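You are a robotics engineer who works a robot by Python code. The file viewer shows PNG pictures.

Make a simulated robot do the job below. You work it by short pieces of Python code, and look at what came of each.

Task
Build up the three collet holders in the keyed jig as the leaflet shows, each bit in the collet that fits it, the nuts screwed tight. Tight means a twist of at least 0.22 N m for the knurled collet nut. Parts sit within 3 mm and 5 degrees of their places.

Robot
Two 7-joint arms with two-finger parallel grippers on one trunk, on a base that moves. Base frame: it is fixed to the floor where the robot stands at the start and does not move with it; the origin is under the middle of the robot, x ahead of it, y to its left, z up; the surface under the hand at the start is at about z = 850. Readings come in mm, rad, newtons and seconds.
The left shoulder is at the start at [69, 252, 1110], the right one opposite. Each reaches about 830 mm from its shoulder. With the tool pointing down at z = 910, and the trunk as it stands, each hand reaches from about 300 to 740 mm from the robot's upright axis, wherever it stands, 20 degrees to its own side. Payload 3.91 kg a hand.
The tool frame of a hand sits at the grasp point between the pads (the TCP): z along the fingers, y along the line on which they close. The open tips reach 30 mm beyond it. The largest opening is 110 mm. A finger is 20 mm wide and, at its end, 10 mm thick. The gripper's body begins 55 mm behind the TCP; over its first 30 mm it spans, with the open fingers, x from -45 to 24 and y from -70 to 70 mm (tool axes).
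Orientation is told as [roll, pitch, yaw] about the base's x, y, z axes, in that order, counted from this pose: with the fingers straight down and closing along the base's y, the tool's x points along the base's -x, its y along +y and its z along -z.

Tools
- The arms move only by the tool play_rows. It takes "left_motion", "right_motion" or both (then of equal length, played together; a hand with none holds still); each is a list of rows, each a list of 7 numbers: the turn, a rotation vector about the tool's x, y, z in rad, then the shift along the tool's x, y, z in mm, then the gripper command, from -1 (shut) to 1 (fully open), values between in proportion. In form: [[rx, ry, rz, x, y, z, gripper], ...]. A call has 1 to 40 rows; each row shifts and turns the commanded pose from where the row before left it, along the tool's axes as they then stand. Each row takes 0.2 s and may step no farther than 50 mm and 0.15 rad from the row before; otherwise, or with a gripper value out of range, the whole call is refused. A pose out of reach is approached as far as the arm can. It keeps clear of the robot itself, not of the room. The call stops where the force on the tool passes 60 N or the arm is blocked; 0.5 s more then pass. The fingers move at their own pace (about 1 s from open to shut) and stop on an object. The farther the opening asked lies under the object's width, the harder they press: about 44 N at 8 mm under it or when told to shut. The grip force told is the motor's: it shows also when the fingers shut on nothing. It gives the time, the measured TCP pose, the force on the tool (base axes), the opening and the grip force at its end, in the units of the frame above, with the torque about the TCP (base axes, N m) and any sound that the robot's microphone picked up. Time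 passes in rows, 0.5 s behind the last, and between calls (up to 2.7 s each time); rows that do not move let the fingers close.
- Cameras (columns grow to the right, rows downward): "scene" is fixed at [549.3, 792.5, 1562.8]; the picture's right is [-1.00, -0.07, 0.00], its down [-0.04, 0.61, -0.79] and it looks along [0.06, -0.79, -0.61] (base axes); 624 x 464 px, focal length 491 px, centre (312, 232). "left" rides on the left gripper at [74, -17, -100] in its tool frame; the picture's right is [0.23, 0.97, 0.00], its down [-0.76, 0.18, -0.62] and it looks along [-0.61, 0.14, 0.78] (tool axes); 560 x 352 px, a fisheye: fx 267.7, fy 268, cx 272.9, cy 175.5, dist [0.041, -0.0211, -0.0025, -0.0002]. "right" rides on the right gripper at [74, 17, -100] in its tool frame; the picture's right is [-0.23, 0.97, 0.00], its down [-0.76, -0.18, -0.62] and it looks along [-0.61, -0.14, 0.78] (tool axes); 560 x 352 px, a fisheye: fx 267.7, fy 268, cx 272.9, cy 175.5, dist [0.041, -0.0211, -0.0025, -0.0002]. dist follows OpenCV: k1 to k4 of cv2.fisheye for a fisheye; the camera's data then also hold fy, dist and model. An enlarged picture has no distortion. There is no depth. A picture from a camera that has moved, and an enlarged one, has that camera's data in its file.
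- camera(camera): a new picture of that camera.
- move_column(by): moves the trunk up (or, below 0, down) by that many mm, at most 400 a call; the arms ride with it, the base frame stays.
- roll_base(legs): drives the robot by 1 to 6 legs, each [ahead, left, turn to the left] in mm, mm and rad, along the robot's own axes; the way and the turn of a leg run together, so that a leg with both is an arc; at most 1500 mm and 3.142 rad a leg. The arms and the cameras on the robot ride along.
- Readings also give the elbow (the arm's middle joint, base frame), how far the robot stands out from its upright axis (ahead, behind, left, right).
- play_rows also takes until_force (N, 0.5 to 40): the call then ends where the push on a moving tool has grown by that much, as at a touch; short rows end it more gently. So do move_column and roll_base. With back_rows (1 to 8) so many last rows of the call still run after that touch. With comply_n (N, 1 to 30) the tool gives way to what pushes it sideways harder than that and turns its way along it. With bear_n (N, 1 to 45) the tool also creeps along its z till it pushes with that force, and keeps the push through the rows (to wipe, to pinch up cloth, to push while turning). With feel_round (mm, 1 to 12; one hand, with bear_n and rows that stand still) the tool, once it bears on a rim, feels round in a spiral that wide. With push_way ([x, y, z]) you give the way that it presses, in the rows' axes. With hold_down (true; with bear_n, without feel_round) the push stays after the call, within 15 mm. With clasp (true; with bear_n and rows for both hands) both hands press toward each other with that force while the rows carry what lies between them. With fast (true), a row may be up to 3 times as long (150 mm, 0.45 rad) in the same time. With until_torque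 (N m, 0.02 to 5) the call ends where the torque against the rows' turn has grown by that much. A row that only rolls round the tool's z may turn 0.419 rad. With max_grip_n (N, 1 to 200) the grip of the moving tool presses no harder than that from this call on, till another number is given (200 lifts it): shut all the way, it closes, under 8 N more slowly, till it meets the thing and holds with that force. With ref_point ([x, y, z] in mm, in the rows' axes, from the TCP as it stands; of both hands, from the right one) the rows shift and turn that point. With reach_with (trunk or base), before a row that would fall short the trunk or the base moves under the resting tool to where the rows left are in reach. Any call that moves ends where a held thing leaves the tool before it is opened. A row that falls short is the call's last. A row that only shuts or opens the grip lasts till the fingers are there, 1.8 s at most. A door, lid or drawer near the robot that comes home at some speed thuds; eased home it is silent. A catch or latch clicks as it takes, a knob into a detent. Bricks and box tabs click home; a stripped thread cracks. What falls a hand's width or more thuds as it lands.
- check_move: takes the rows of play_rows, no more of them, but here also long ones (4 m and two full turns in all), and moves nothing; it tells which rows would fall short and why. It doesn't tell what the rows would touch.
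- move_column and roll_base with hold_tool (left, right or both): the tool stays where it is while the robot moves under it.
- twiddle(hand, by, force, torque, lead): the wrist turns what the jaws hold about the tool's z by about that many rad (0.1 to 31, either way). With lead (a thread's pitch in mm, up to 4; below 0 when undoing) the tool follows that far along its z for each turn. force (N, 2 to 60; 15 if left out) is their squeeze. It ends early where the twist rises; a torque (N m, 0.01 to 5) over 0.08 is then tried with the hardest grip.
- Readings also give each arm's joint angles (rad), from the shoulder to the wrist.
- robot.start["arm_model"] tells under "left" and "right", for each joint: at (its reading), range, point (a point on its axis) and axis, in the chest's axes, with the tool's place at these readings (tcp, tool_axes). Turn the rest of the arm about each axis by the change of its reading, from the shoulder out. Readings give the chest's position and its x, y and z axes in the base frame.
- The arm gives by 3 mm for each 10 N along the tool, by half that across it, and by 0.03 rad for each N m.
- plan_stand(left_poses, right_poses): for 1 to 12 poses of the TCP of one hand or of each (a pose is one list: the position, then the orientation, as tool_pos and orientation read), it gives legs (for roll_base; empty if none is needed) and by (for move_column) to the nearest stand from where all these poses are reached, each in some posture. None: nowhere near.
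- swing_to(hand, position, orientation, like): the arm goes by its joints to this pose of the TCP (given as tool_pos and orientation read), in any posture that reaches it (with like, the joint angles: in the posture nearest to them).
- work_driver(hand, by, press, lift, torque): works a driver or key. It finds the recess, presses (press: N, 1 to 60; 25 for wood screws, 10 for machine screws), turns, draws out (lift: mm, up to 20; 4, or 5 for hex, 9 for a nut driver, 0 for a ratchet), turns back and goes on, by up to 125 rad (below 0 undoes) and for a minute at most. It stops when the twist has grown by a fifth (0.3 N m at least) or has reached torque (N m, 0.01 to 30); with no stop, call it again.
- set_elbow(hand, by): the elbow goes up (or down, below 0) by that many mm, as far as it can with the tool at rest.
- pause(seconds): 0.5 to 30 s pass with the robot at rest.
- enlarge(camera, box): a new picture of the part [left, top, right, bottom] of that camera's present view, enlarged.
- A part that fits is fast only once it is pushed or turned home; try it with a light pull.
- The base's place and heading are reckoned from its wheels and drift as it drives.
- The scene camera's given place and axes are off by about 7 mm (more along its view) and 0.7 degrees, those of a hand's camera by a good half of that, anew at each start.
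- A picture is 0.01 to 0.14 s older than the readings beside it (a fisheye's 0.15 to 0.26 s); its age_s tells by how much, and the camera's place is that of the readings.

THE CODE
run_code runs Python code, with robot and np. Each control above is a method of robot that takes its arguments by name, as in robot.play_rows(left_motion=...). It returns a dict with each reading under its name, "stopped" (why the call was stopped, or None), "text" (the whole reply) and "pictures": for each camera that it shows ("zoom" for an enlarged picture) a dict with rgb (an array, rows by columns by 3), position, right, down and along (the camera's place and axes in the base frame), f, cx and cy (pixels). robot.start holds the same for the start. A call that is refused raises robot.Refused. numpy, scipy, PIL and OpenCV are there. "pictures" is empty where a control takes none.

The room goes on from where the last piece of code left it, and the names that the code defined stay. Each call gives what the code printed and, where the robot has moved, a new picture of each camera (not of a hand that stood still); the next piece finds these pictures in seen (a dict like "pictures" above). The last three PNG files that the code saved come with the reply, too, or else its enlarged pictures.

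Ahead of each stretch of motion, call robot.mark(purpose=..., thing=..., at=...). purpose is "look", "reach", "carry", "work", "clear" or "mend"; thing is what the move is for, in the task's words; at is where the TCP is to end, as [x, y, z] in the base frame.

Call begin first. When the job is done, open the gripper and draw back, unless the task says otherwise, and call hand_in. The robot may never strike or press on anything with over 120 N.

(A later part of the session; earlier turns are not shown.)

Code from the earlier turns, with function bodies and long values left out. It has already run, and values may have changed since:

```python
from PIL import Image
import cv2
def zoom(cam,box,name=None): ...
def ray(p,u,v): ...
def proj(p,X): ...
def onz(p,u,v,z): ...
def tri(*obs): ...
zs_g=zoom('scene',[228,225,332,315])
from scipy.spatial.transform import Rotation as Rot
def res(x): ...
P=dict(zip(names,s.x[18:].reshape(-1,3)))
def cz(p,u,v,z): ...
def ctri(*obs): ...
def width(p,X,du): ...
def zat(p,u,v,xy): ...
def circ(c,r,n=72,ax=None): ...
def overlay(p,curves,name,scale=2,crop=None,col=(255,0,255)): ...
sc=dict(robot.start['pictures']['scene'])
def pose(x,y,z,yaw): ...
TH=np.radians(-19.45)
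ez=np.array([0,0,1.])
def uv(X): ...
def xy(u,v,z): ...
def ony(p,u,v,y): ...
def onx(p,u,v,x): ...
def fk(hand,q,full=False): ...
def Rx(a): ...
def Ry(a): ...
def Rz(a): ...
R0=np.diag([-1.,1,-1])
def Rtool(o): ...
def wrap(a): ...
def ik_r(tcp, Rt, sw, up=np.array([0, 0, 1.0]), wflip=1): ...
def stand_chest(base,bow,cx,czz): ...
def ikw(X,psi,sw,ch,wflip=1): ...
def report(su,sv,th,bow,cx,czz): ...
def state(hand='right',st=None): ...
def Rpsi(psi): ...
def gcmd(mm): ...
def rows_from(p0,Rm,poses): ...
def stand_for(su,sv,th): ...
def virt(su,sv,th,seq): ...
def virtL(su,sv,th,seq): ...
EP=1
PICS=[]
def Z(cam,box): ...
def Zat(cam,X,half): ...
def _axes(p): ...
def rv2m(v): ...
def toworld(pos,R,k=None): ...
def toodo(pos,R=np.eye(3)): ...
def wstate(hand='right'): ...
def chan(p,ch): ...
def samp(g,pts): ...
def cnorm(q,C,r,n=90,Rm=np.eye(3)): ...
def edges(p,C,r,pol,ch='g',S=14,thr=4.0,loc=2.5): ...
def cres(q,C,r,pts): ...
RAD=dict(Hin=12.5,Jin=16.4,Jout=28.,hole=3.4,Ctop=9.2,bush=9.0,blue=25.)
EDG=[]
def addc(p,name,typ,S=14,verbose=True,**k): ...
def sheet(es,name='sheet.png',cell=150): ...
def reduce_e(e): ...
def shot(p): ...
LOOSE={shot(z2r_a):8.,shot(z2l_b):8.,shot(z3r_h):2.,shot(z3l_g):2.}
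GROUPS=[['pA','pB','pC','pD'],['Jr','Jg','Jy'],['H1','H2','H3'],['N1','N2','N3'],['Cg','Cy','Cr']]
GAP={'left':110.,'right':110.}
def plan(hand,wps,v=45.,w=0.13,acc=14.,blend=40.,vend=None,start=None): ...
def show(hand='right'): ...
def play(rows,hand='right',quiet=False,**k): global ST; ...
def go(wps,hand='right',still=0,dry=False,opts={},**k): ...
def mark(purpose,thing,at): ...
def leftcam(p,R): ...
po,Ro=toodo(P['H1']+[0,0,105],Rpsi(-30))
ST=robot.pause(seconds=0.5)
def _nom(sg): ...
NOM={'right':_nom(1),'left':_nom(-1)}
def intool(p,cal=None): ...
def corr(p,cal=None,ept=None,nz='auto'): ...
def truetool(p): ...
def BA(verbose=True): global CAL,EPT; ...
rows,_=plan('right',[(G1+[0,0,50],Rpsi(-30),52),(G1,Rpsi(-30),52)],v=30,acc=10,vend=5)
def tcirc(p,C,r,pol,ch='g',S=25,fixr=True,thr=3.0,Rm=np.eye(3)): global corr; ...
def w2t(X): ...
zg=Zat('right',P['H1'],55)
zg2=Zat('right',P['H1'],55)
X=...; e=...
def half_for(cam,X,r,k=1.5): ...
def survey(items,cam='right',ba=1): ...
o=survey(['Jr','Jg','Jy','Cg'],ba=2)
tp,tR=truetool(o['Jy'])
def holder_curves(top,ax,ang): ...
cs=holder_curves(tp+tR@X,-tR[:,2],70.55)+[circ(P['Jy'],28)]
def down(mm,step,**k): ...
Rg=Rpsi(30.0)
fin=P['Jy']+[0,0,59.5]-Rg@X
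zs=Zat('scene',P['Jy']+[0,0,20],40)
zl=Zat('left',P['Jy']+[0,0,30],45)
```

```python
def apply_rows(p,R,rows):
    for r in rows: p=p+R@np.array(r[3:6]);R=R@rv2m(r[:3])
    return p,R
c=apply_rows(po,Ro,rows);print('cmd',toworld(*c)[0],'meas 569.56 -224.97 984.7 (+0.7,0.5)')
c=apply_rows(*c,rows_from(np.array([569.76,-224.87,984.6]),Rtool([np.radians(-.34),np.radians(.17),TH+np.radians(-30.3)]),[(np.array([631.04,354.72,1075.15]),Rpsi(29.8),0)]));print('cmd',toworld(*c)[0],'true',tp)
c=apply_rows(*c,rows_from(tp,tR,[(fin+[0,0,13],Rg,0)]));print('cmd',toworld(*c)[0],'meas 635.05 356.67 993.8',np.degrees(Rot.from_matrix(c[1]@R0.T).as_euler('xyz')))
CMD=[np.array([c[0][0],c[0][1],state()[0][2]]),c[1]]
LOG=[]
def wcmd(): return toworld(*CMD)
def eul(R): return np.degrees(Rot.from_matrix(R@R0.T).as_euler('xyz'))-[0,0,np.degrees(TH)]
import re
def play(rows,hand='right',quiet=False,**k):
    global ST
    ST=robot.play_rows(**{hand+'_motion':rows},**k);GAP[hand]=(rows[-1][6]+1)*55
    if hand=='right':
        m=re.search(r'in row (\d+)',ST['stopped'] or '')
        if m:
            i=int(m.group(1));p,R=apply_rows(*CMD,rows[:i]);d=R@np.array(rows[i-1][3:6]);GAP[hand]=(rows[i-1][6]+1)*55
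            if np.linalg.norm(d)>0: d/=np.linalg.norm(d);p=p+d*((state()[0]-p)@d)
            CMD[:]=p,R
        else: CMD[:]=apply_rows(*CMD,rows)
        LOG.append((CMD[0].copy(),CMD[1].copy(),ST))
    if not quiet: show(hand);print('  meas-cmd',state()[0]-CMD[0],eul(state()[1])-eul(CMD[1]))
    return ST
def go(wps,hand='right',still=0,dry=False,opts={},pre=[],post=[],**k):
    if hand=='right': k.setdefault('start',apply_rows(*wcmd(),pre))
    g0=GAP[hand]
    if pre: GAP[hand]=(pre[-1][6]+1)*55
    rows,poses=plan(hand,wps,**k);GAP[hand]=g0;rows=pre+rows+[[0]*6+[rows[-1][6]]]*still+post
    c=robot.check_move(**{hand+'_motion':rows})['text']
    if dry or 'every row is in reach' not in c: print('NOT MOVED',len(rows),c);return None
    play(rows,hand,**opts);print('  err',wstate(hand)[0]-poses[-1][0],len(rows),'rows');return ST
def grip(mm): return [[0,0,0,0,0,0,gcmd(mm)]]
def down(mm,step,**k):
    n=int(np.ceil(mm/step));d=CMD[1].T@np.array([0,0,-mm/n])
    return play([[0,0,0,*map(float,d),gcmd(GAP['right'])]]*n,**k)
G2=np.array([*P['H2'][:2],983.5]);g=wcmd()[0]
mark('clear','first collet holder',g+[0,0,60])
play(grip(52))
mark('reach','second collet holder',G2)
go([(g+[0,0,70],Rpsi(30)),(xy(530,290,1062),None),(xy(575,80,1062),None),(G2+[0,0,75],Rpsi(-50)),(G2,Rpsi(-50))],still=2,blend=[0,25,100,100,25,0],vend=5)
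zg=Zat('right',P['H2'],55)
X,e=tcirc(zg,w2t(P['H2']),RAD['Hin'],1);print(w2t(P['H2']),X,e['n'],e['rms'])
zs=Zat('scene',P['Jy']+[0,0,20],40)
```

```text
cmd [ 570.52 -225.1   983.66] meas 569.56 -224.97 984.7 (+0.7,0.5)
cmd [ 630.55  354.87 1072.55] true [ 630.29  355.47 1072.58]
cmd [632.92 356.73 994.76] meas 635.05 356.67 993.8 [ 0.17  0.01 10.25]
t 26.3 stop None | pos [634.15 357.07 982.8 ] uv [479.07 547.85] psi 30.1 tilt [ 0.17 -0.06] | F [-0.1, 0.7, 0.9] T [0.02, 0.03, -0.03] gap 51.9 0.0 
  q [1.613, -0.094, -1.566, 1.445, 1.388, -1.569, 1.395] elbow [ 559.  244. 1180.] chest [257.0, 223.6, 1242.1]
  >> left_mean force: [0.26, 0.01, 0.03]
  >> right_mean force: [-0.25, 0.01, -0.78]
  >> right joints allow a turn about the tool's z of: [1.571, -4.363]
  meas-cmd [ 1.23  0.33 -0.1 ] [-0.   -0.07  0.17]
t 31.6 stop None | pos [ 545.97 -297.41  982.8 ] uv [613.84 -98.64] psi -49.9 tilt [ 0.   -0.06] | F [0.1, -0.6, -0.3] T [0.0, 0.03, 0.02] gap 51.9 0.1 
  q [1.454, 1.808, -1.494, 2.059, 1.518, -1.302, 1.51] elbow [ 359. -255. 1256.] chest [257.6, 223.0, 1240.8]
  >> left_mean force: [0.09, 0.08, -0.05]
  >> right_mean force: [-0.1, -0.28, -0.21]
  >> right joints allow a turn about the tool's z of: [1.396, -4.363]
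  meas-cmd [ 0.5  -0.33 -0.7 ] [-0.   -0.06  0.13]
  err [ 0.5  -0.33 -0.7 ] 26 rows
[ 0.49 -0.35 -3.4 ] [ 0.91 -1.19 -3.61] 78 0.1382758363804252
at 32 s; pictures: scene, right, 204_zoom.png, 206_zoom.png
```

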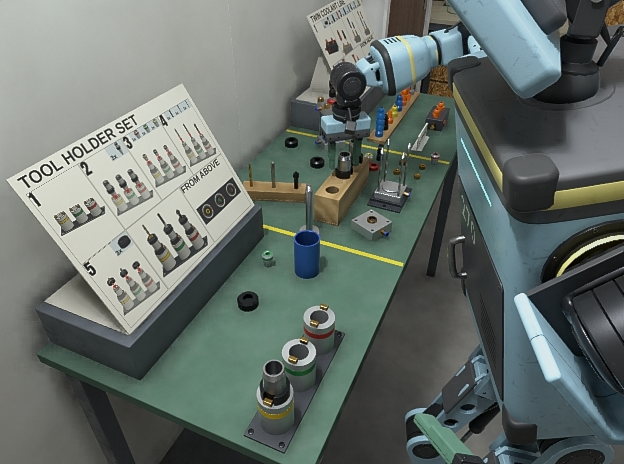

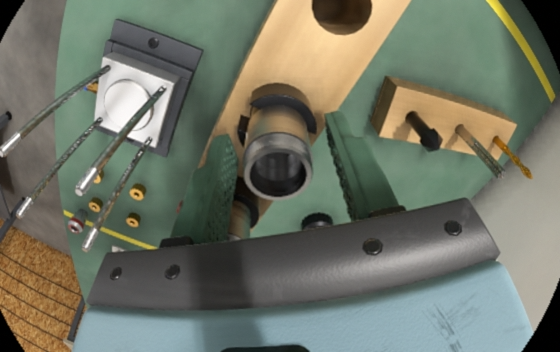

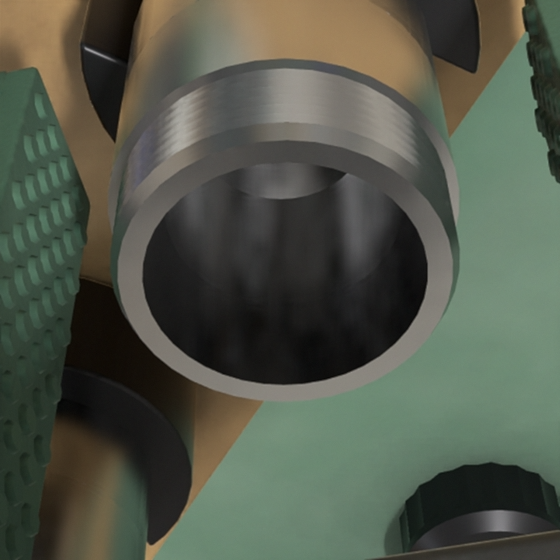

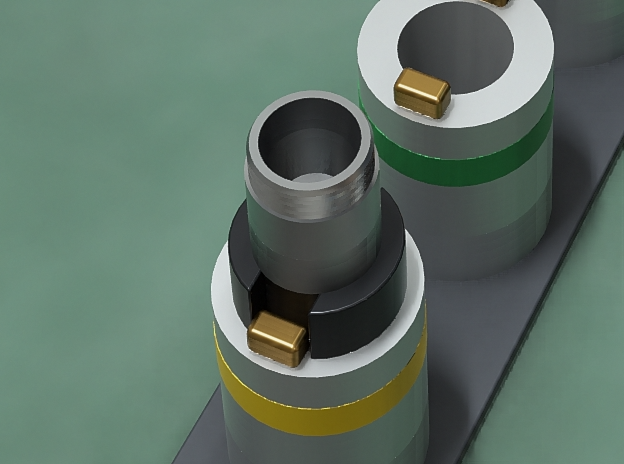

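```python
_Z0=Z
def Z(cam,box):
    p=_Z0(cam,box)
    if cam=='right' and np.linalg.norm(state()[0]-CMD[0])<3.5 and FREE:
        t,R=p['tool'];p['tool']=(0.5*t+0.5*CMD[0],R)
    return p
FREE=True;SIGC,SIGT=1.2,0.55
def slot_angle(p,C,a0):
    # best angle of the slot edges on the flange's top face
    g=chan(p,'g');q=corr(p);best=[]
    for a in np.arange(a0-5,a0+5.01,0.25):
        sc_=0
        for s1 in (1,-1):
            for s2 in (1,-1):
                pts=C+np.array([[s1*x,s2*8.4,-39.5] for x in np.linspace(17,21,12)])@Rz(np.radians(a)).T
                px=proj(q,pts);T=px[-1]-px[0];N=np.array([T[1],-T[0]])/np.linalg.norm(T)
                sc_+=abs((samp(g,px+1.5*N)-samp(g,px-1.5*N)).mean())
        best.append((sc_,a))
    return max(best)
zg=Zat('right',P['H2']-[0,0,20],68);addc(zg,'H2','Hin',S=30)
P['Ty']=P['Jy']+[0,0,60];addc(zs,'Ty','Hin')
z6bits=Z('right',[390,90,545,200])
survey(['Jr','Jg','Ty'],cam='left')
print(P['Ty']-P['Jy'],slot_angle(zg,P['H2'],161))
overlay(zg,holder_curves(P['H2'],ez,161),'a.png')
```

```text
right H2 Hin 76 9.4 [3. 1.];   scene Ty Hin 88 11.5 [2. 1.];   left Jr Jin 63 8.7 [-1. -1.];   left Jr Jout 81 10.8 [-1. -1.];   left Jg Jin 74 9.9 [-1.  0.];   left Jg Jout 80 10.5 [-1.  0.];   left Ty Hin 90 12.0 [-2. -3.];
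chi2 132.6 538 rms 0.13 bad []
right [ 557.1  356.2 1170.7] cam err [ 2.47  0.43 -1.93] tool err [ 0.03  1.21 -0.3 ] mrad [-0.55  0.7  -1.53]
right [ 535.9 -226.1 1082.3] cam err [ 0.79 -0.2  -0.42] tool err [-0.61  0.11  0.35] mrad [ 0.04 -0.11  0.1 ]
[-0.59  0.11 60.03] (np.float32(92.59032), np.float64(161.25))
at 32 s; pictures: sheet.png, a.png
```

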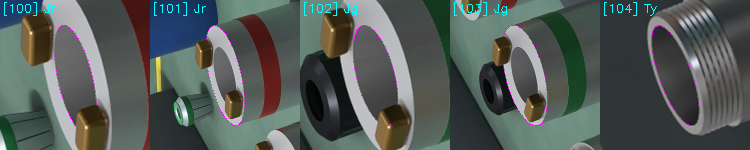

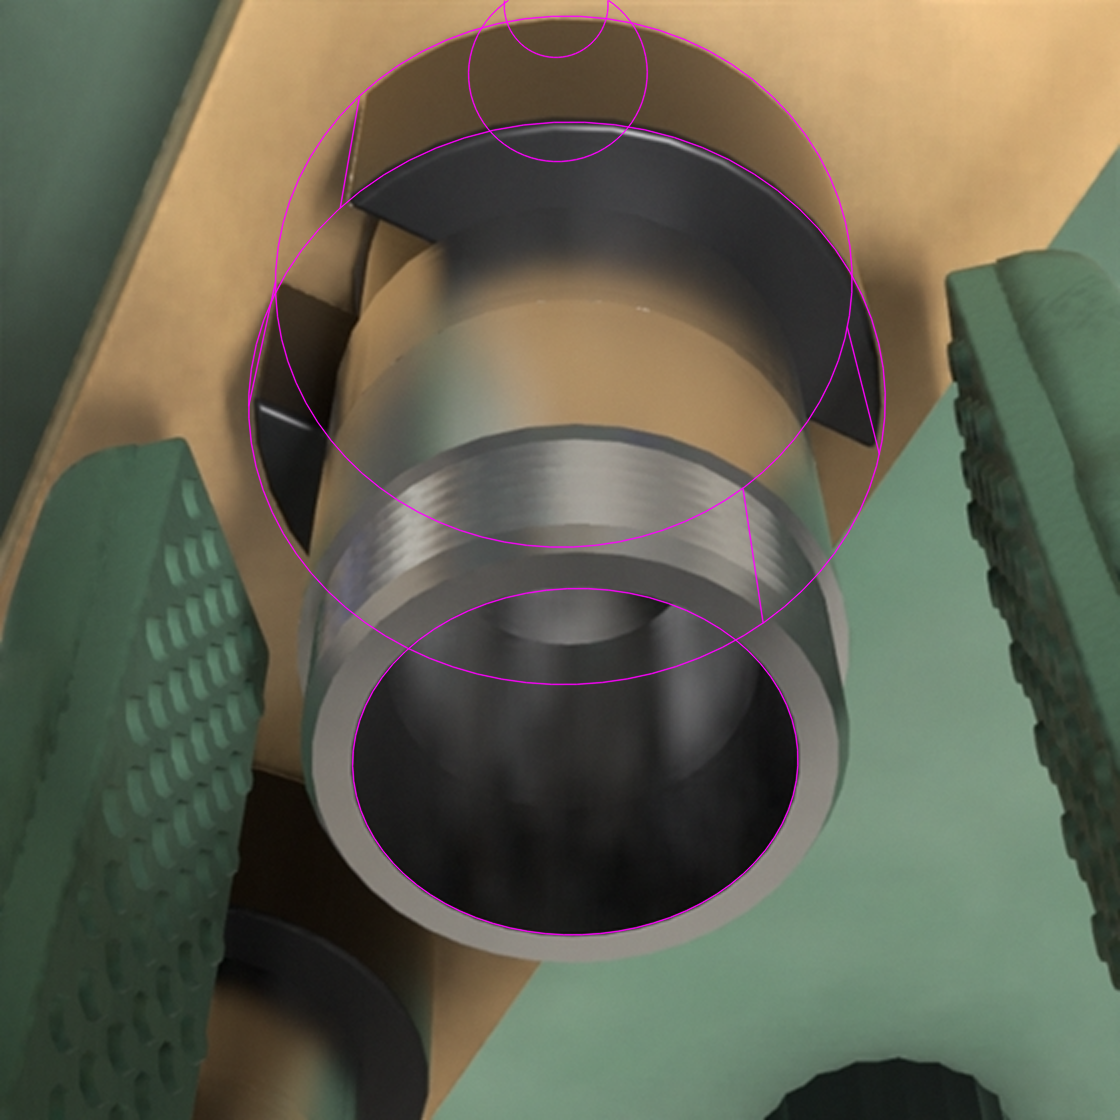

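```python
def place_holder(name,H,J,psi0,dpsi,via):
    global X
    play([[0,0,0,float(0.6*X[0]),float(0.8*(X[1]+0.3)),0,gcmd(42)]]+grip(0))
    z=Zat('right',P[H],55);X,e=tcirc(z,[X[0],-0.3,X[2]],RAD['Hin'],1);print(X,e['n'],e['rms'])
    assert 31<ST['right_finger_gap']<36
    Rg=Rpsi(psi0+dpsi);fin=P[J]+[0,0,60]-Rg@X
    mark('carry',name,fin);g=wcmd()[0]
    r=go([(g+[0,0,128],Rpsi(psi0))]+[(v,None) for v in via]+[(fin+[0,0,122],Rg),(fin+[0,0,14],Rg)],blend=[0,35]+[100]*len(via)+[35,0],acc=12,vend=5)
    assert r and not r['stopped'] and abs(r['right_wrist_force'][2]+6.8)<3
    down(18,2.2,until_force=9);print('fin',fin)
place_holder('second collet holder','H2','Jg',-50,89.35,[xy(565,80,1115),xy(520,280,1108)])
zs=Zat('scene',P['Jg']+[0,0,20],40);zl=Zat('left',P['Jg']+[0,0,30],45)
```

```text
t 32.9 stop None | pos [ 545.1  -297.95  982.  ] uv [613.21 -99.44] psi -49.9 tilt [ 0.   -0.06] | F [0.4, 0.7, -0.2] T [-0.02, -0.01, 0.03] gap 33.4 44.2 
  q [1.452, 1.812, -1.494, 2.063, 1.518, -1.3, 1.51] elbow [ 355. -256. 1255.] chest [257.6, 223.0, 1240.8]
  >> right joints allow a turn about the tool's z of: [1.396, -4.363]
  meas-cmd [ 0.16 -1.1  -1.5 ] [-0.   -0.06  0.13]
[ 0.66 -0.18 -3.72] 79 0.15262705099294988
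t 38.2 stop None | pos [605.83 276.55 994.8 ] uv [479.17 462.5 ] psi 39.4 tilt [-0.06  0.11] | F [-0.3, -0.4, -6.1] T [0.0, 0.01, -0.01] gap 33.4 43.7 
  q [1.634, 0.148, -1.566, 1.815, 1.412, -1.593, 1.358] elbow [ 592.  173. 1182.] chest [257.7, 223.4, 1241.4]
  >> right joints allow a turn about the tool's z of: [1.745, -4.363]
  meas-cmd [ 1.46 -0.61  0.09] [-0.06  0.11  0.05]
  err [ 1.46 -0.61  0.09] 24 rows
t 40.9 stop stopped in row 9 (right hand): the force on the tool changed by as much as was asked; the commanded pose now lies on the row's line, as far along as the tool got | pos [605.03 277.55 980.6 ] uv [478.08 463.17] psi 39.3 tilt [ 0.   -0.11] | F [-0.5, -0.4, -5.1] T [0.03, 0.02, 0.0] gap 33.4 44.1 
  q [1.611, 0.148, -1.583, 1.81, 1.381, -1.574, 1.353] elbow [ 590.  174. 1178.] chest [257.6, 223.4, 1241.3]
  >> right joints allow a turn about the tool's z of: [1.745, -4.363]
  >> stopped in row 9 (right hand): the force on the tool changed by as much as was asked; the commanded pose now lies on the row's line, as far along as the tool got
  meas-cmd [0.66 0.39 0.  ] [ 0.   -0.11 -0.  ]
fin [604.37 277.16 980.71]
at 41 s; pictures: scene, right, 219_zoom.png, 224_zoom.png, 226_zoom.png
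```

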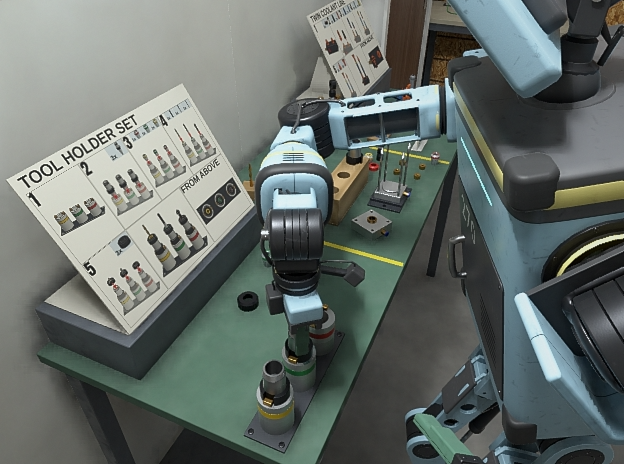

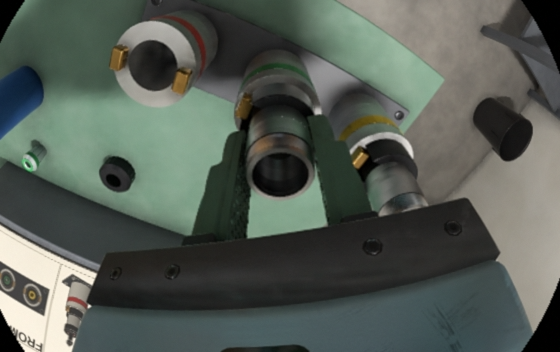

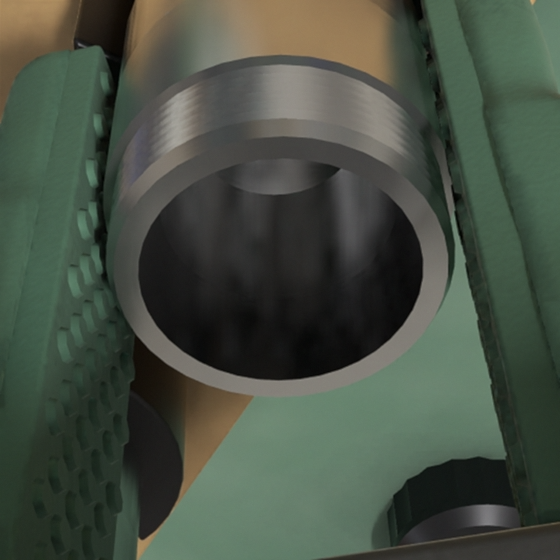

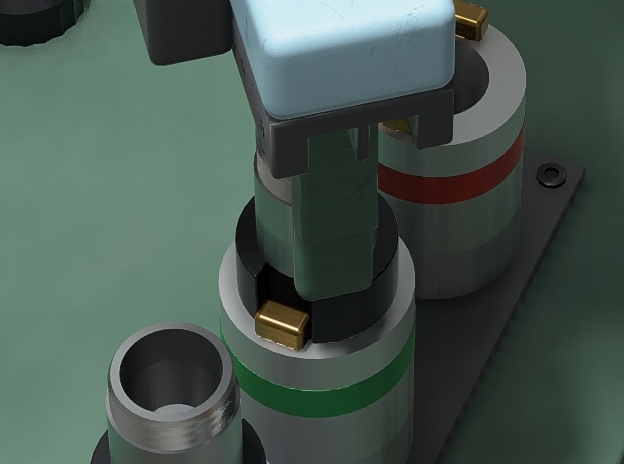

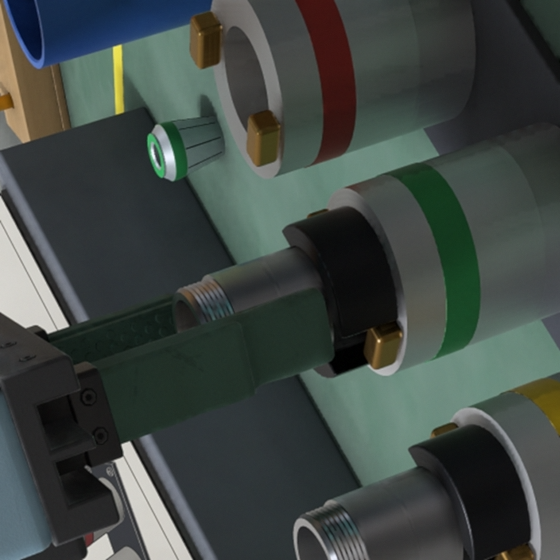

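```python
G3=np.array([*P['H3'][:2],984.]);g=wcmd()[0]
mark('clear','second collet holder',g+[0,0,60])
play(grip(52),quiet=True)
P['Tg']=P['Jg']+[0,0,60];GROUPS.append(['Ty','Tg','Tr'])
survey(['Jr','Tg','Cg'],ba=0);z7n=Zat('right',P['N1'],32)
mark('reach','third collet holder',G3)
go([(g+[0,0,70],Rpsi(39.35)),(xy(530,270,1062),None),(xy(580,80,1062),None),(G3+[0,0,75],Rpsi(-70)),(G3,Rpsi(-70))],still=2,blend=[0,25,100,100,25,0],vend=5)
zg=Zat('right',P['H3']-[0,0,20],68);addc(zg,'H3','Hin',S=30)
X,e=tcirc(zg,w2t(P['H3']),RAD['Hin'],1);print(w2t(P['H3']),X,e['n'],e['rms'])
survey(['Tg','Jr'],cam='scene',ba=0);survey(['Jr','Tg','Ty'],cam='left')
print(P['Tg']-P['Jg'],slot_angle(zg,P['H3'],121))
overlay(zg,holder_curves(P['H3'],ez,121),'a.png',scale=1)
```

```text
right Jr Jin 84 11.2 [0. 5.];   right Jr Jout 74 7.2 [1. 5.];   right Tg Hin 88 11.1 [-1.  7.];   right Cg Ctop 90 12.0 [1. 1.];
t 46.7 stop None | pos [ 519.54 -372.23  982.4 ] uv [ 613.84 -177.99] psi -69.9 tilt [ 0.   -0.11] | F [0.3, -0.7, 0.1] T [0.01, -0.01, -0.01] gap 52.4 0.0 
  q [1.532, 1.897, -1.592, 1.894, 1.564, -1.29, 1.595] elbow [ 328. -262. 1260.] chest [256.2, 222.7, 1242.8]
  >> left_mean force: [0.24, 0.05, -0.48]
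  >> right_mean force: [-0.1, 0.07, -0.31]
  >> right joints allow a turn about the tool's z of: [1.396, -4.538]
  meas-cmd [ 0.1  -1.66 -1.6 ] [ 0.   -0.11  0.08]
  err [ 0.11 -1.66 -1.6 ] 26 rows
   right H3 Hin 70 8.0 [ 3. -9.];[ 1.66 -0.09 -4.05] [ 1.45 -0.26 -3.69] 72 0.12224038269447468
   scene Tg Hin 90 12.0 [1. 0.];   scene Jr Jin 77 11.0 [-1.  0.];   scene Jr Jout 78 10.6 [1. 1.];
   left Jr Jin 66 8.8 [ 0. -1.];   left Jr Jout 81 10.8 [ 0. -1.];   left Tg Hin 90 12.0 [-1. -2.];   left Ty Hin 90 12.0 [-1.  0.];
chi2 142.6 597 rms 0.12 bad []
right [ 529.8  264.7 1080.8] cam err [ 0.73 -0.07 -0.11] tool err [ 0.28 -0.01 -0.41] mrad [0.15 0.04 0.71]
right [ 534.6 -301.2 1081.3] cam err [ 0.44  0.08 -1.43] tool err [-0.07  0.34  0.32] mrad [-0.1   0.01  0.01]
[-0.27  0.2  59.98] (np.float32(37.3285), np.float64(120.0))
at 47 s; pictures: scene, right, sheet.png, a.png
```

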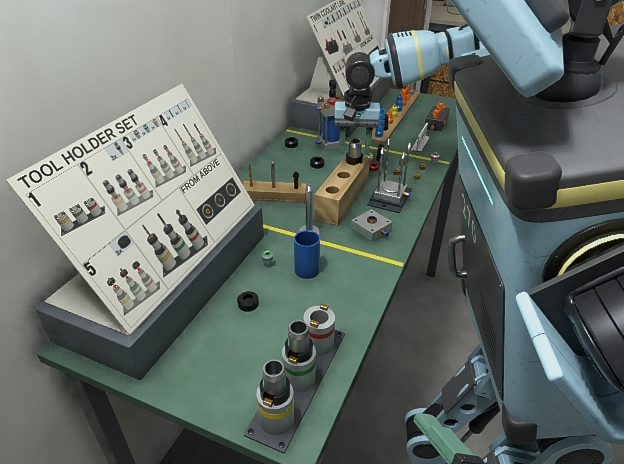

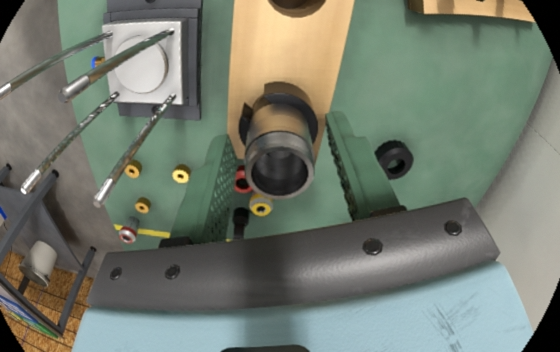

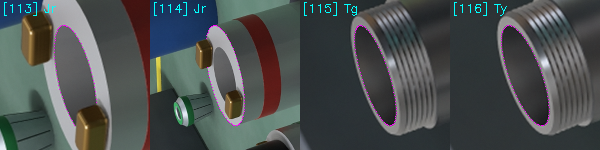

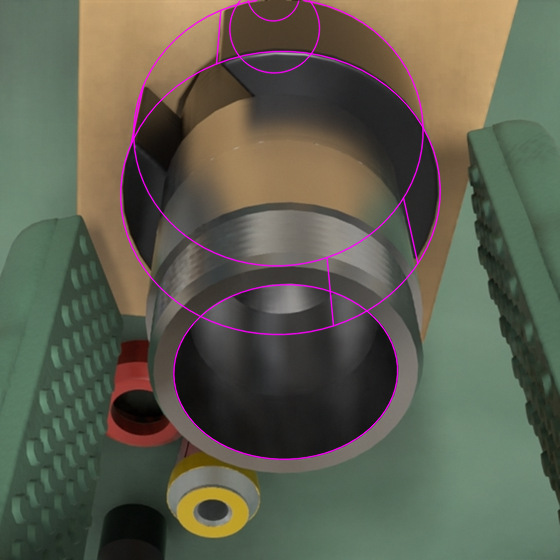

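```python
survey(['Cy','Cr']);z8n=Zat('right',P['N2'],32);z8y=Zat('right',P['Cy']-[0,0,15],45)
place_holder('third collet holder','H3','Jr',-70,130.05,[xy(572,70,1115),xy(525,230,1110)])
zs=Zat('scene',P['Jr']+[0,0,20],40);zl=Zat('left',P['Jr']+[0,0,30],45)
Image.fromarray(z8y['rgb']).save('a.png');Image.fromarray(zs['rgb']).save('b.png');Image.fromarray(zl['rgb']).save('c.png')
```

```text
right Cy Ctop 90 12.0 [-1. -2.];   right Cr Ctop 90 12.0 [ 1. -1.];
chi2 143.6 603 rms 0.12 bad []
right [ 529.8  264.7 1080.8] cam err [ 0.73 -0.08 -0.09] tool err [ 0.28 -0.02 -0.39] mrad [0.21 0.07 0.68]
right [ 534.6 -301.2 1081.3] cam err [ 0.41  0.02 -1.52] tool err [-0.1   0.28  0.24] mrad [-0.27  0.22  0.  ]
t 47.8 stop None | pos [ 519.32 -369.92  983.3 ] uv [ 612.86 -175.88] psi -69.9 tilt [ 0.   -0.11] | F [-1.1, 0.3, 0.1] T [-0.01, -0.03, -0.03] gap 33.6 43.3 
  q [1.532, 1.899, -1.588, 1.899, 1.562, -1.293, 1.599] elbow [ 328. -262. 1260.] chest [256.3, 222.7, 1242.8]
  >> right joints allow a turn about the tool's z of: [1.396, -4.538]
  meas-cmd [-0.13 -0.14 -0.7 ] [ 0.   -0.11  0.08]
[-0.03 -0.16 -3.11] 72 0.13856945906556337
t 54.1 stop None | pos [575.9  197.39 994.7 ] uv [477.3  377.89] psi 60.2 tilt [ 0.06 -0.06] | F [-0.8, 0.8, -6.9] T [0.04, 0.04, 0.0] gap 33.6 43.7 
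  q [1.613, 0.387, -1.562, 2.112, 1.395, -1.607, 1.051] elbow [ 609.   92. 1179.] chest [257.0, 223.6, 1241.8]
  >> right joints allow a turn about the tool's z of: [2.094, -4.014]
  meas-cmd [ 0.55  0.71 -0.58] [ 0.06 -0.06  0.17]
  err [ 0.55  0.71 -0.58] 29 rows
t 56.5 stop stopped in row 9 (right hand): the force on the tool changed by as much as was asked; the commanded pose now lies on the row's line, as far along as the tool got | pos [574.3  197.28 981.4 ] uv [475.83 377.25] psi 60.2 tilt [ 0.06 -0.06] | F [0.1, 0.4, -5.5] T [-0.01, -0.01, -0.02] gap 33.6 44.0 
  q [1.59, 0.387, -1.583, 2.103, 1.361, -1.592, 1.044] elbow [ 605.   91. 1173.] chest [257.0, 223.6, 1241.7]
  >> right joints allow a turn about the tool's z of: [2.094, -4.014]
  >> stopped in row 9 (right hand): the force on the tool changed by as much as was asked; the commanded pose now lies on the row's line, as far along as the tool got
  meas-cmd [-1.05  0.61  0.  ] [ 0.06 -0.06  0.17]
fin [575.35 196.68 981.28]
at 57 s; pictures: scene, right, a.png, b.png, c.png
```

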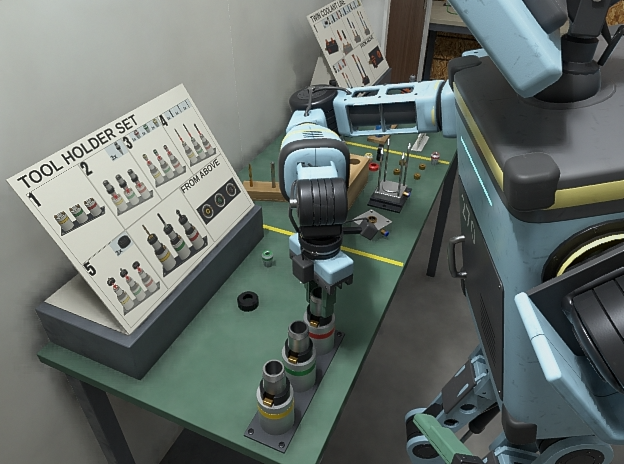

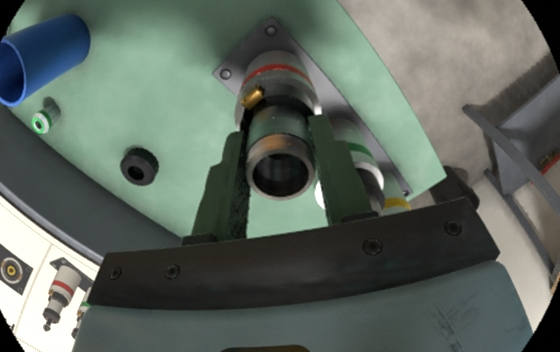

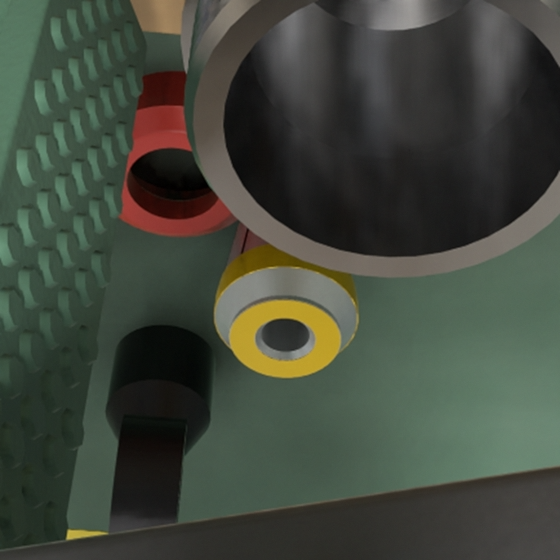

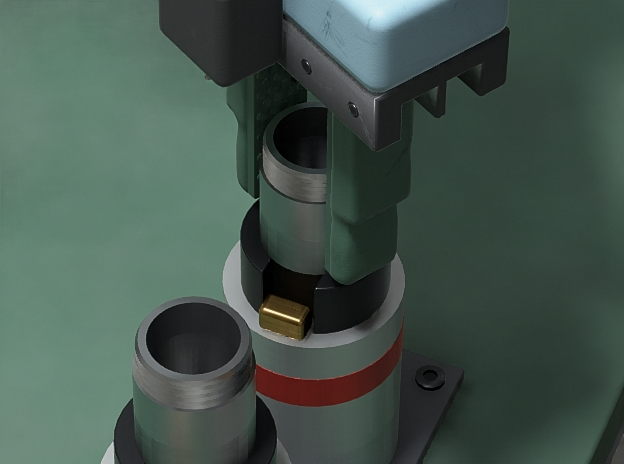

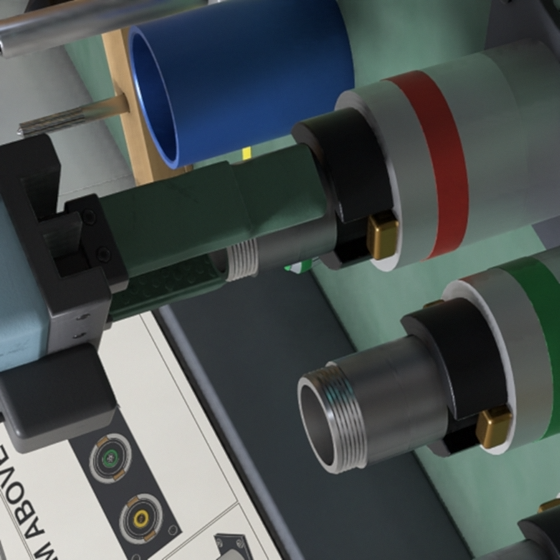

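```python
zc1=Zat('right',P['Cg']-[0,0,15],25);zc2=Zat('scene',P['Cg']-[0,0,15],20)
zl_old=[p for p in PICS if p['cam']=='left' and p['ep']==1 and all(20<a<540 for a in proj(corr(p),P['Cg'])[0])]
print(len(zl_old),[p['f'] for p in zl_old])
def crop_overlay(p,curves,C,half,size=500):
    c=proj(corr(p),C)[0];h=half/width(p,C,1);k=size/(2*h)
    M=np.array([[k,0,size/2-k*c[0]],[0,k,size/2-k*c[1]]]);im=cv2.warpAffine(p['rgb'],M,(size,size),flags=cv2.INTER_CUBIC)
    im=(255*(im/255.)**0.7).astype(np.uint8)
    for cu in curves:
        u=(proj(corr(p),cu)-c)*k+size/2
        cv2.polylines(im,[np.round(u*16).astype(np.int32)],False,(255,0,255),1,cv2.LINE_AA,4)
    return im
def prof(C,pr): return [circ(np.array(C)+[0,0,dz],r) for dz,r in pr]
CP=[(0,9.67),(-6,12.8),(-11,12.8),(-32,9.3)]
ims=[crop_overlay(p,prof(P['Cg'],CP),P['Cg']-[0,0,15],26) for p in (zc1,zs_g,zl_old[0])]
NP=[(0,10.3),(0,16),(-3.5,21),(-17.5,21)]
zn1=Zat('right',P['N1'],32)
ims2=[crop_overlay(p,prof(P['N1'],NP),P['N1']-[0,0,8],30) for p in (zn1,zs_g,z7n)]
Image.fromarray(np.vstack([np.hstack(ims),np.hstack(ims2)])).save('a.png')
```

```text
6 [939.7, 966.8, 1989.6, 1349.3, 1989.6, 1256.6]
at 57 s; pictures: a.png
```

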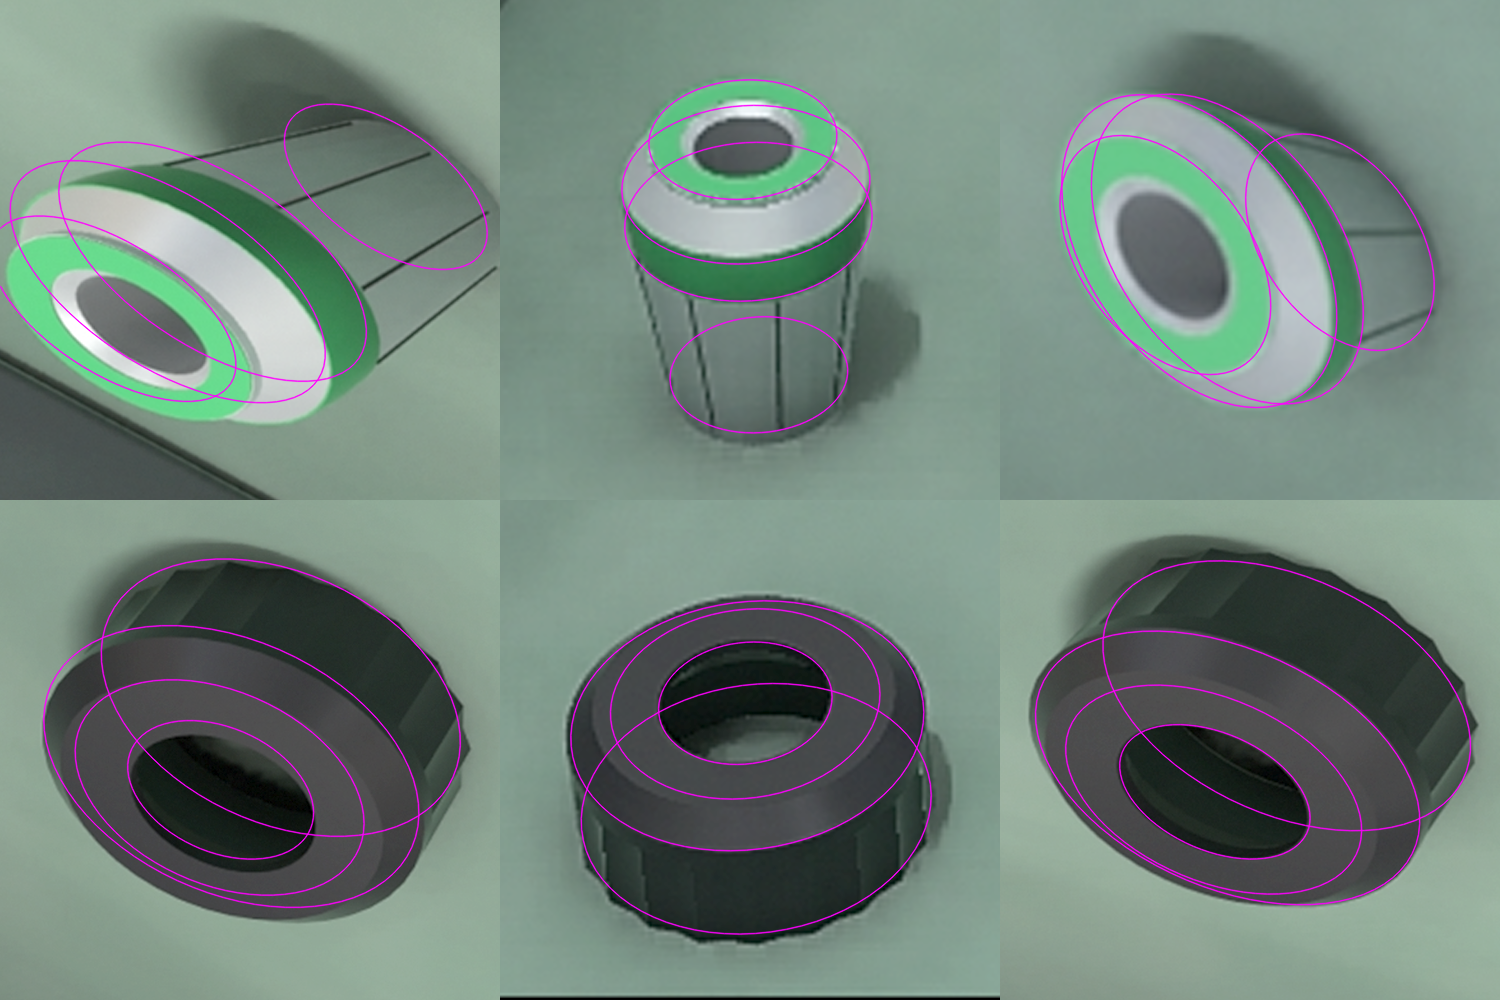

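```python
g=wcmd()[0]
mark('clear','third collet holder',g+[0,0,60])
play(grip(48),quiet=True)
P['Tr']=P['Jr']+[0,0,60]
survey(['Tr','Cg','blue'],ba=0);z9n=Zat('right',P['N1'],32)
GC=P['Cg']+[0,0,17.5]
mark('reach','green collet',GC)
go([(g+[0,0,62],Rpsi(60.05),48),(GC+[0,0,125],Rpsi(0),42),(GC,Rpsi(0),42)],still=2,blend=[0,22,55,0],vend=5)
zg=Zat('right',P['Cg'],45);addc(zg,'Cg','Ctop',S=30)
X,e=tcirc(zg,w2t(P['Cg']),RAD['Ctop'],-1,'s');print(w2t(P['Cg']),X,e['n'],e['rms'])
survey(['Tr'],cam='scene',ba=0);survey(['Tr','Tg','Ty'],cam='left')
print(P['Tr']-P['Jr'])
Image.fromarray(zg['rgb']).save('a.png')
```

```text
right Tr Hin 77 8.0 [ 0. 11.];   right Cg Ctop 90 12.0 [ 9. 10.];   right blue blue 88 12.0 [7. 7.];
t 61.2 stop None | pos [703.17 -20.36 900.2 ] uv [669.82 214.95] psi 0.1 tilt [ 0.52 -0.29] | F [1.8, 1.9, 4.4] T [0.16, -0.02, -0.01] gap 41.8 0.9 
  q [1.415, 0.892, -1.52, 1.817, 1.278, -1.384, 1.323] elbow [ 569.  -74. 1152.] chest [257.1, 223.4, 1241.3]
  >> left_mean force: [0.05, 0.14, 0.17]
  >> right_mean force: [1.32, 0.52, 5.07]
  >> right joints allow a turn about the tool's z of: [1.745, -4.363]
  meas-cmd [-0.47  1.55  0.1 ] [ 0.52 -0.29  0.12]
  err [-0.48  1.55  0.1 ] 20 rows
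  none Cg Ctop
Traceback (most recent call last):
  File "code46", line 11, in <module>
    X,e=tcirc(zg,w2t(P['Cg']),RAD['Ctop'],-1,'s');print(w2t(P['Cg']),X,e['n'],e['rms'])
                                                                       ~^^^^^
TypeError: 'NoneType' object is not subscriptable
at 61 s; pictures: scene, right, sheet.png
```

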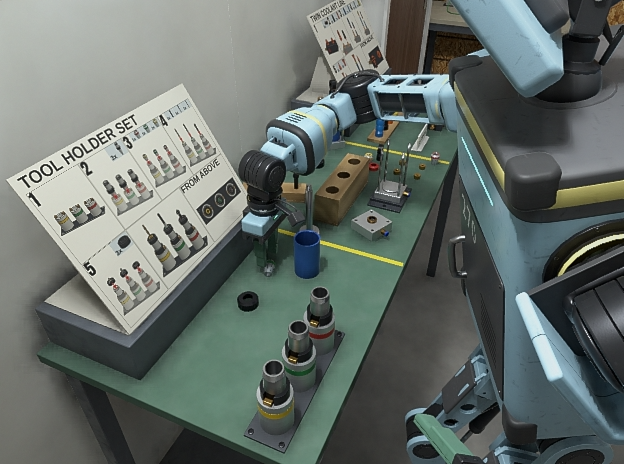

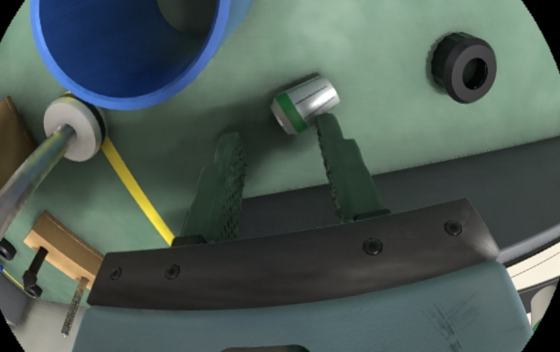

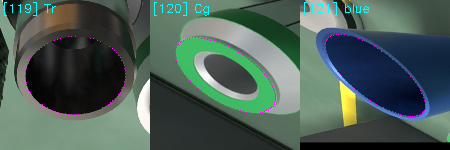

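```python
print(ST['text'])
za=Z('right',[240,50,370,180]);zb_=Zat('scene',P['Cg']+[0,0,0],40)
for cam in ('scene',):
    p=Zat(cam,P['blue'],30);e=edges(p,P['blue'],RAD['blue'],1);print(e['shift'])
rows_,poses_=plan('right',[(g+[0,0,62],Rpsi(60.05),48),(GC+[0,0,125],Rpsi(0),42),(GC,Rpsi(0),42)],blend=[0,22,55,0],vend=5,start=(g,Rpsi(60.05)))
for a in poses_: print(uv(a[0]-GC),eul(a[1])[2].round(1),round(a[2],1))
Image.fromarray(za['rgb']).save('a.png');Image.fromarray(zb_['rgb']).save('b.png');Image.fromarray(Zat('left',P['Cg']+[0,0,50],45)['rgb']).save('c.png')
```

```text
time: 61.2
left_tool_pos: [460.8, 562.7, 1087.3]
left_orientation: [-1.096, -0.395, 0.156]
left_wrist_force: [0.3, 0.3, 0.5]
left_mean force: [0.05, 0.14, 0.17]
left_torque: [-0.01, -0.02, 0.02]
left_finger_gap: 109.8
left_finger_force: 0.0
left_joint angles: [2.663, 2.435, -2.204, 2.391, -0.997, 1.454, -3.009]
left_elbow: [120.3, 704.0, 1045.0]
right_tool_pos: [702.4, -24.6, 900.2]
right_orientation: [0.009, -0.005, -0.341]
right_wrist_force: [1.8, 1.9, 4.4]
right_mean force: [1.32, 0.52, 5.07]
right_torque: [0.16, -0.02, -0.01]
right_finger_gap: 41.8
right_finger_force: 0.9
right_joint angles: [1.415, 0.892, -1.52, 1.817, 1.278, -1.384, 1.323]
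right_elbow: [512.2, -259.7, 1152.3]
right joints allow a turn about the tool's z of: [1.745, -4.363]
trunk travel left (down, up): [-491.0, 24.0]
robot x, y, heading: [252.4, 221.7, 0.034]
stands out: [491.0, 280.0, 578.0, 560.0]
chest position: [257.1, 223.4, 1241.3]
chest axes: [[0.9743, 0.0357, -0.2226], [-0.0366, 0.9993, -0.0003], [0.2224, 0.0084, 0.9749]]
[0. 0.]
[-193.77  163.39   89.82] 60.0 42.8
[-193.77  163.39  111.75] 60.0 44.9
[-187.01  157.69  139.73] 58.6 47.9
[-165.71  139.73  140.65] 51.4 47.1
[-142.09  119.81  138.42] 44.0 46.4
[-118.47   99.89  136.19] 36.7 45.7
[-94.85  79.98 133.96] 29.4 44.9
[-71.23  60.06 131.73] 22.1 44.2
[-47.61  40.14 129.5 ] 14.8 43.5
[-26.84  22.63 125.33] 7.8 42.8
[-13.29  11.21 115.75] 1.6 42.2
[-2.24  1.89 92.69] 0.0 42.0
[ 0.    0.   65.41] 0.0 42.0
[ 0.    0.   42.69] 0.0 42.0
[ 0.   0.  24.8] 0.0 42.0
[ 0.    0.   11.74] 0.0 42.0
[0.   0.   3.51] 0.0 42.0
[0. 0. 0.] 0.0 42.0
at 61 s; pictures: a.png, b.png, c.png
```

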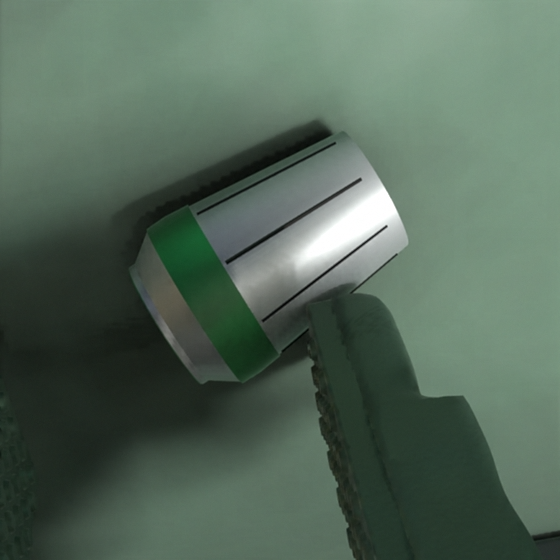

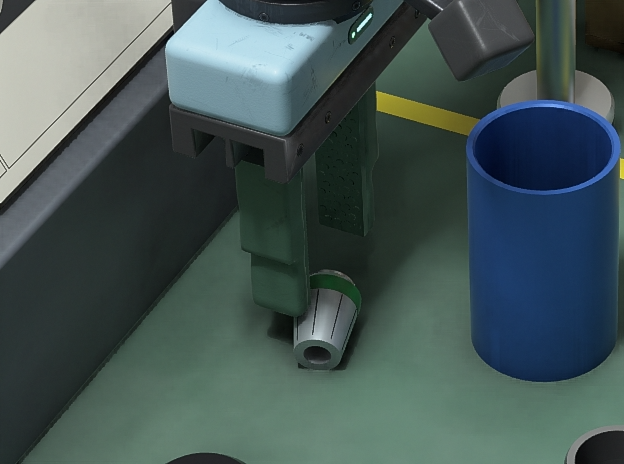

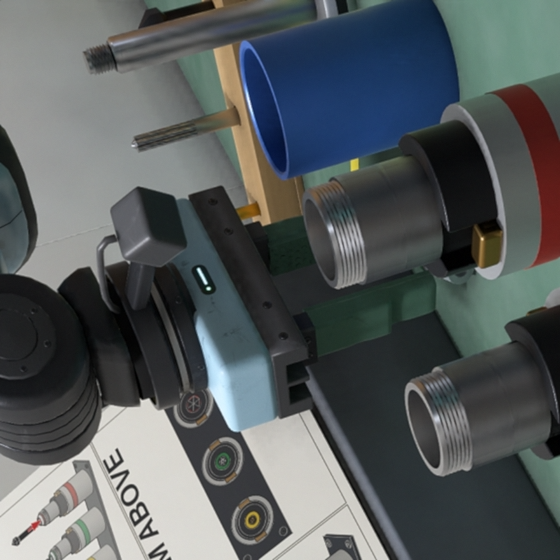

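```python
print([ (round(s['time'],1)) for _,_,s in LOG])
print('bottom',ctri((za,376,189),(zb_,317,353)));b_=ctri((za,376,189),(zb_,317,353))[0];print(uv(b_),uv(cz(za,165,325,863)),uv(P['Cg']))
g=wcmd()[0]
mark('mend','green collet',g+[0,0,22])
go([(g+[0,0,22],Rpsi(0),42)],v=6,acc=1.5,vend=3,still=2)
za=Z('right',[230,35,370,175]);zb_=Zat('scene',P['Cg']+[0,0,0],40)
```

```text
[26.3, 31.6, 32.9, 38.2, 40.9, 41.5, 46.7, 47.8, 54.1, 56.5, 57.1, 61.2]
bottom (array([697.63,  19.03, 858.58]), [0.2, 0.2])
[651.48 250.24 858.58] [662.61 218.27 863.  ] [670.79 213.64 882.6 ]
t 63.1 stop None | pos [702.78 -22.06 921.4 ] uv [670.02 213.21] psi 0.1 tilt [ 0.11 -0.11] | F [0.8, -0.5, -0.9] T [-0.01, -0.02, -0.01] gap 41.7 0.0 
  q [1.464, 0.909, -1.525, 1.847, 1.314, -1.417, 1.33] elbow [ 573.  -81. 1167.] chest [257.3, 223.1, 1241.3]
  >> left_mean force: [-0.44, -0.19, 0.04]
  >> right_mean force: [0.08, -0.08, 0.02]
  >> right joints allow a turn about the tool's z of: [1.745, -4.363]
  meas-cmd [-0.87 -0.15 -0.7 ] [ 0.11 -0.11  0.12]
  err [-0.87 -0.15 -0.7 ] 9 rows
at 63 s; pictures: scene, right, 300_zoom.png, 302_zoom.png
```

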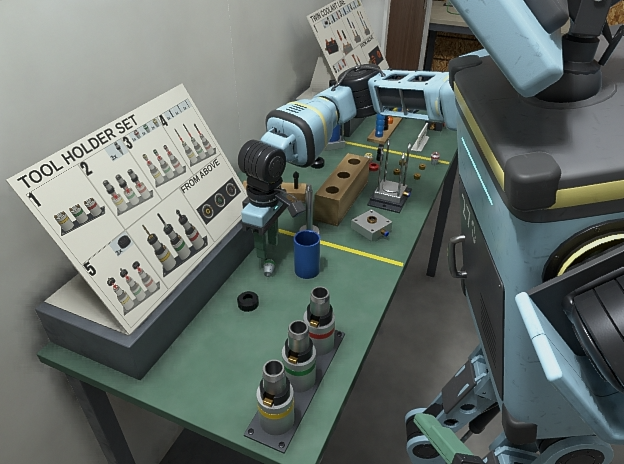

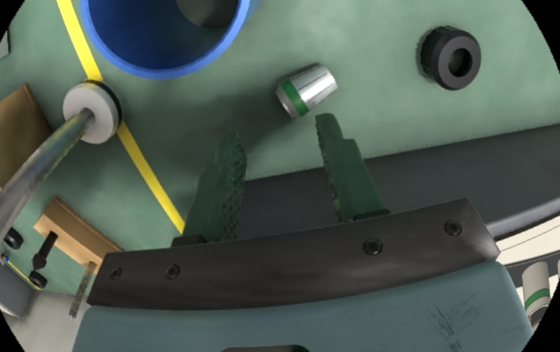

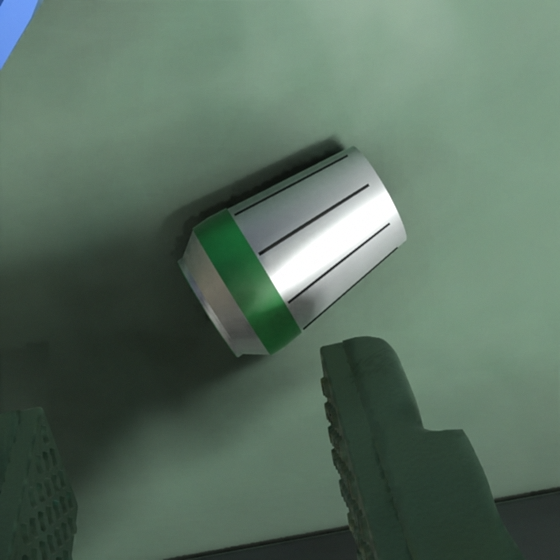

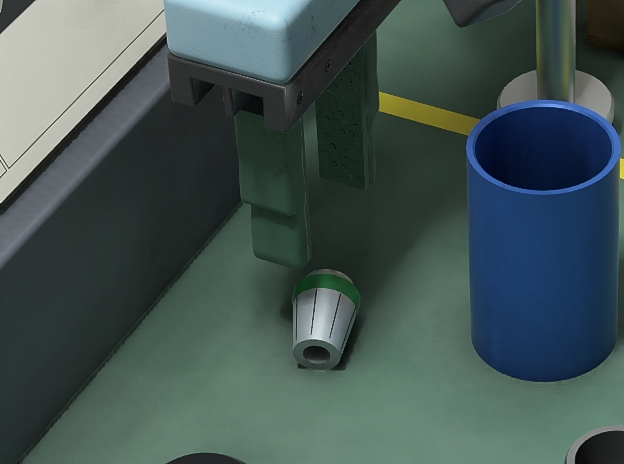

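```python
o=survey(['blue']);tp,tR=truetool(o['blue']);print(tp,wcmd()[0],uv(P['blue']))
def box(x0,x1,y0,y1,z0,z1):
    c=np.array([[x,y,z] for x in (x0,x1) for y in (y0,y1) for z in (z0,z1)],float)
    return [c[[i,j]] for i in range(8) for j in range(i) if bin(i^j).count('1')==1]
def handboxes(gap):
    h=gap/2
    return [(-10,10,h,h+10,10,30),(-10,10,-h-10,-h,10,30),(-11,11,h,h+15,-55,10),(-11,11,-h-15,-h,-55,10),(-24,24,-55,55,-75,-55),(-24,24,-50,50,-101,-75),(-45,-24,-20,20,-97,-62)]
zs=Zat('scene',tp+[0,0,40],55);zl=Zat('left',tp+[0,0,60],45);zr=dict(robot.camera(camera='right')['pictures']['right'],cam='right',ep=EP)
cs=[tp+c@tR.T for b in handboxes(41.7) for c in box(*b)]
ln=lambda a,b:np.linspace(xy(*a),xy(*b),30)
cs2=[ln((722,140,939),(722,570,939)),ln((722,140,849),(722,570,849)),ln((722,140,849),(722,140,939))]
overlay(zs,cs+cs2,'a.png');overlay(zl,cs+cs2,'b.png');overlay(zr,cs2,'c.png')
```

```text
right blue blue 55 7.9 [8. 6.];
chi2 153.2 637 rms 0.12 bad []
right [ 509.5  159.2 1081.1] cam err [ 1.73  0.76 -0.33] tool err [-0.22 -0.25 -0.03] mrad [0.06 0.07 0.09]
right [ 638.4   14.7 1020.5] cam err [ 0.59  0.01 -1.23] tool err [ 0.58 -0.13 -0.1 ] mrad [ 0.    0.2  -0.07]
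[702.52 -21.94 921.88] [703.61 -21.8  922.1 ] [583.85 194.7  937.46]
at 63 s; pictures: a.png, b.png, c.png
```

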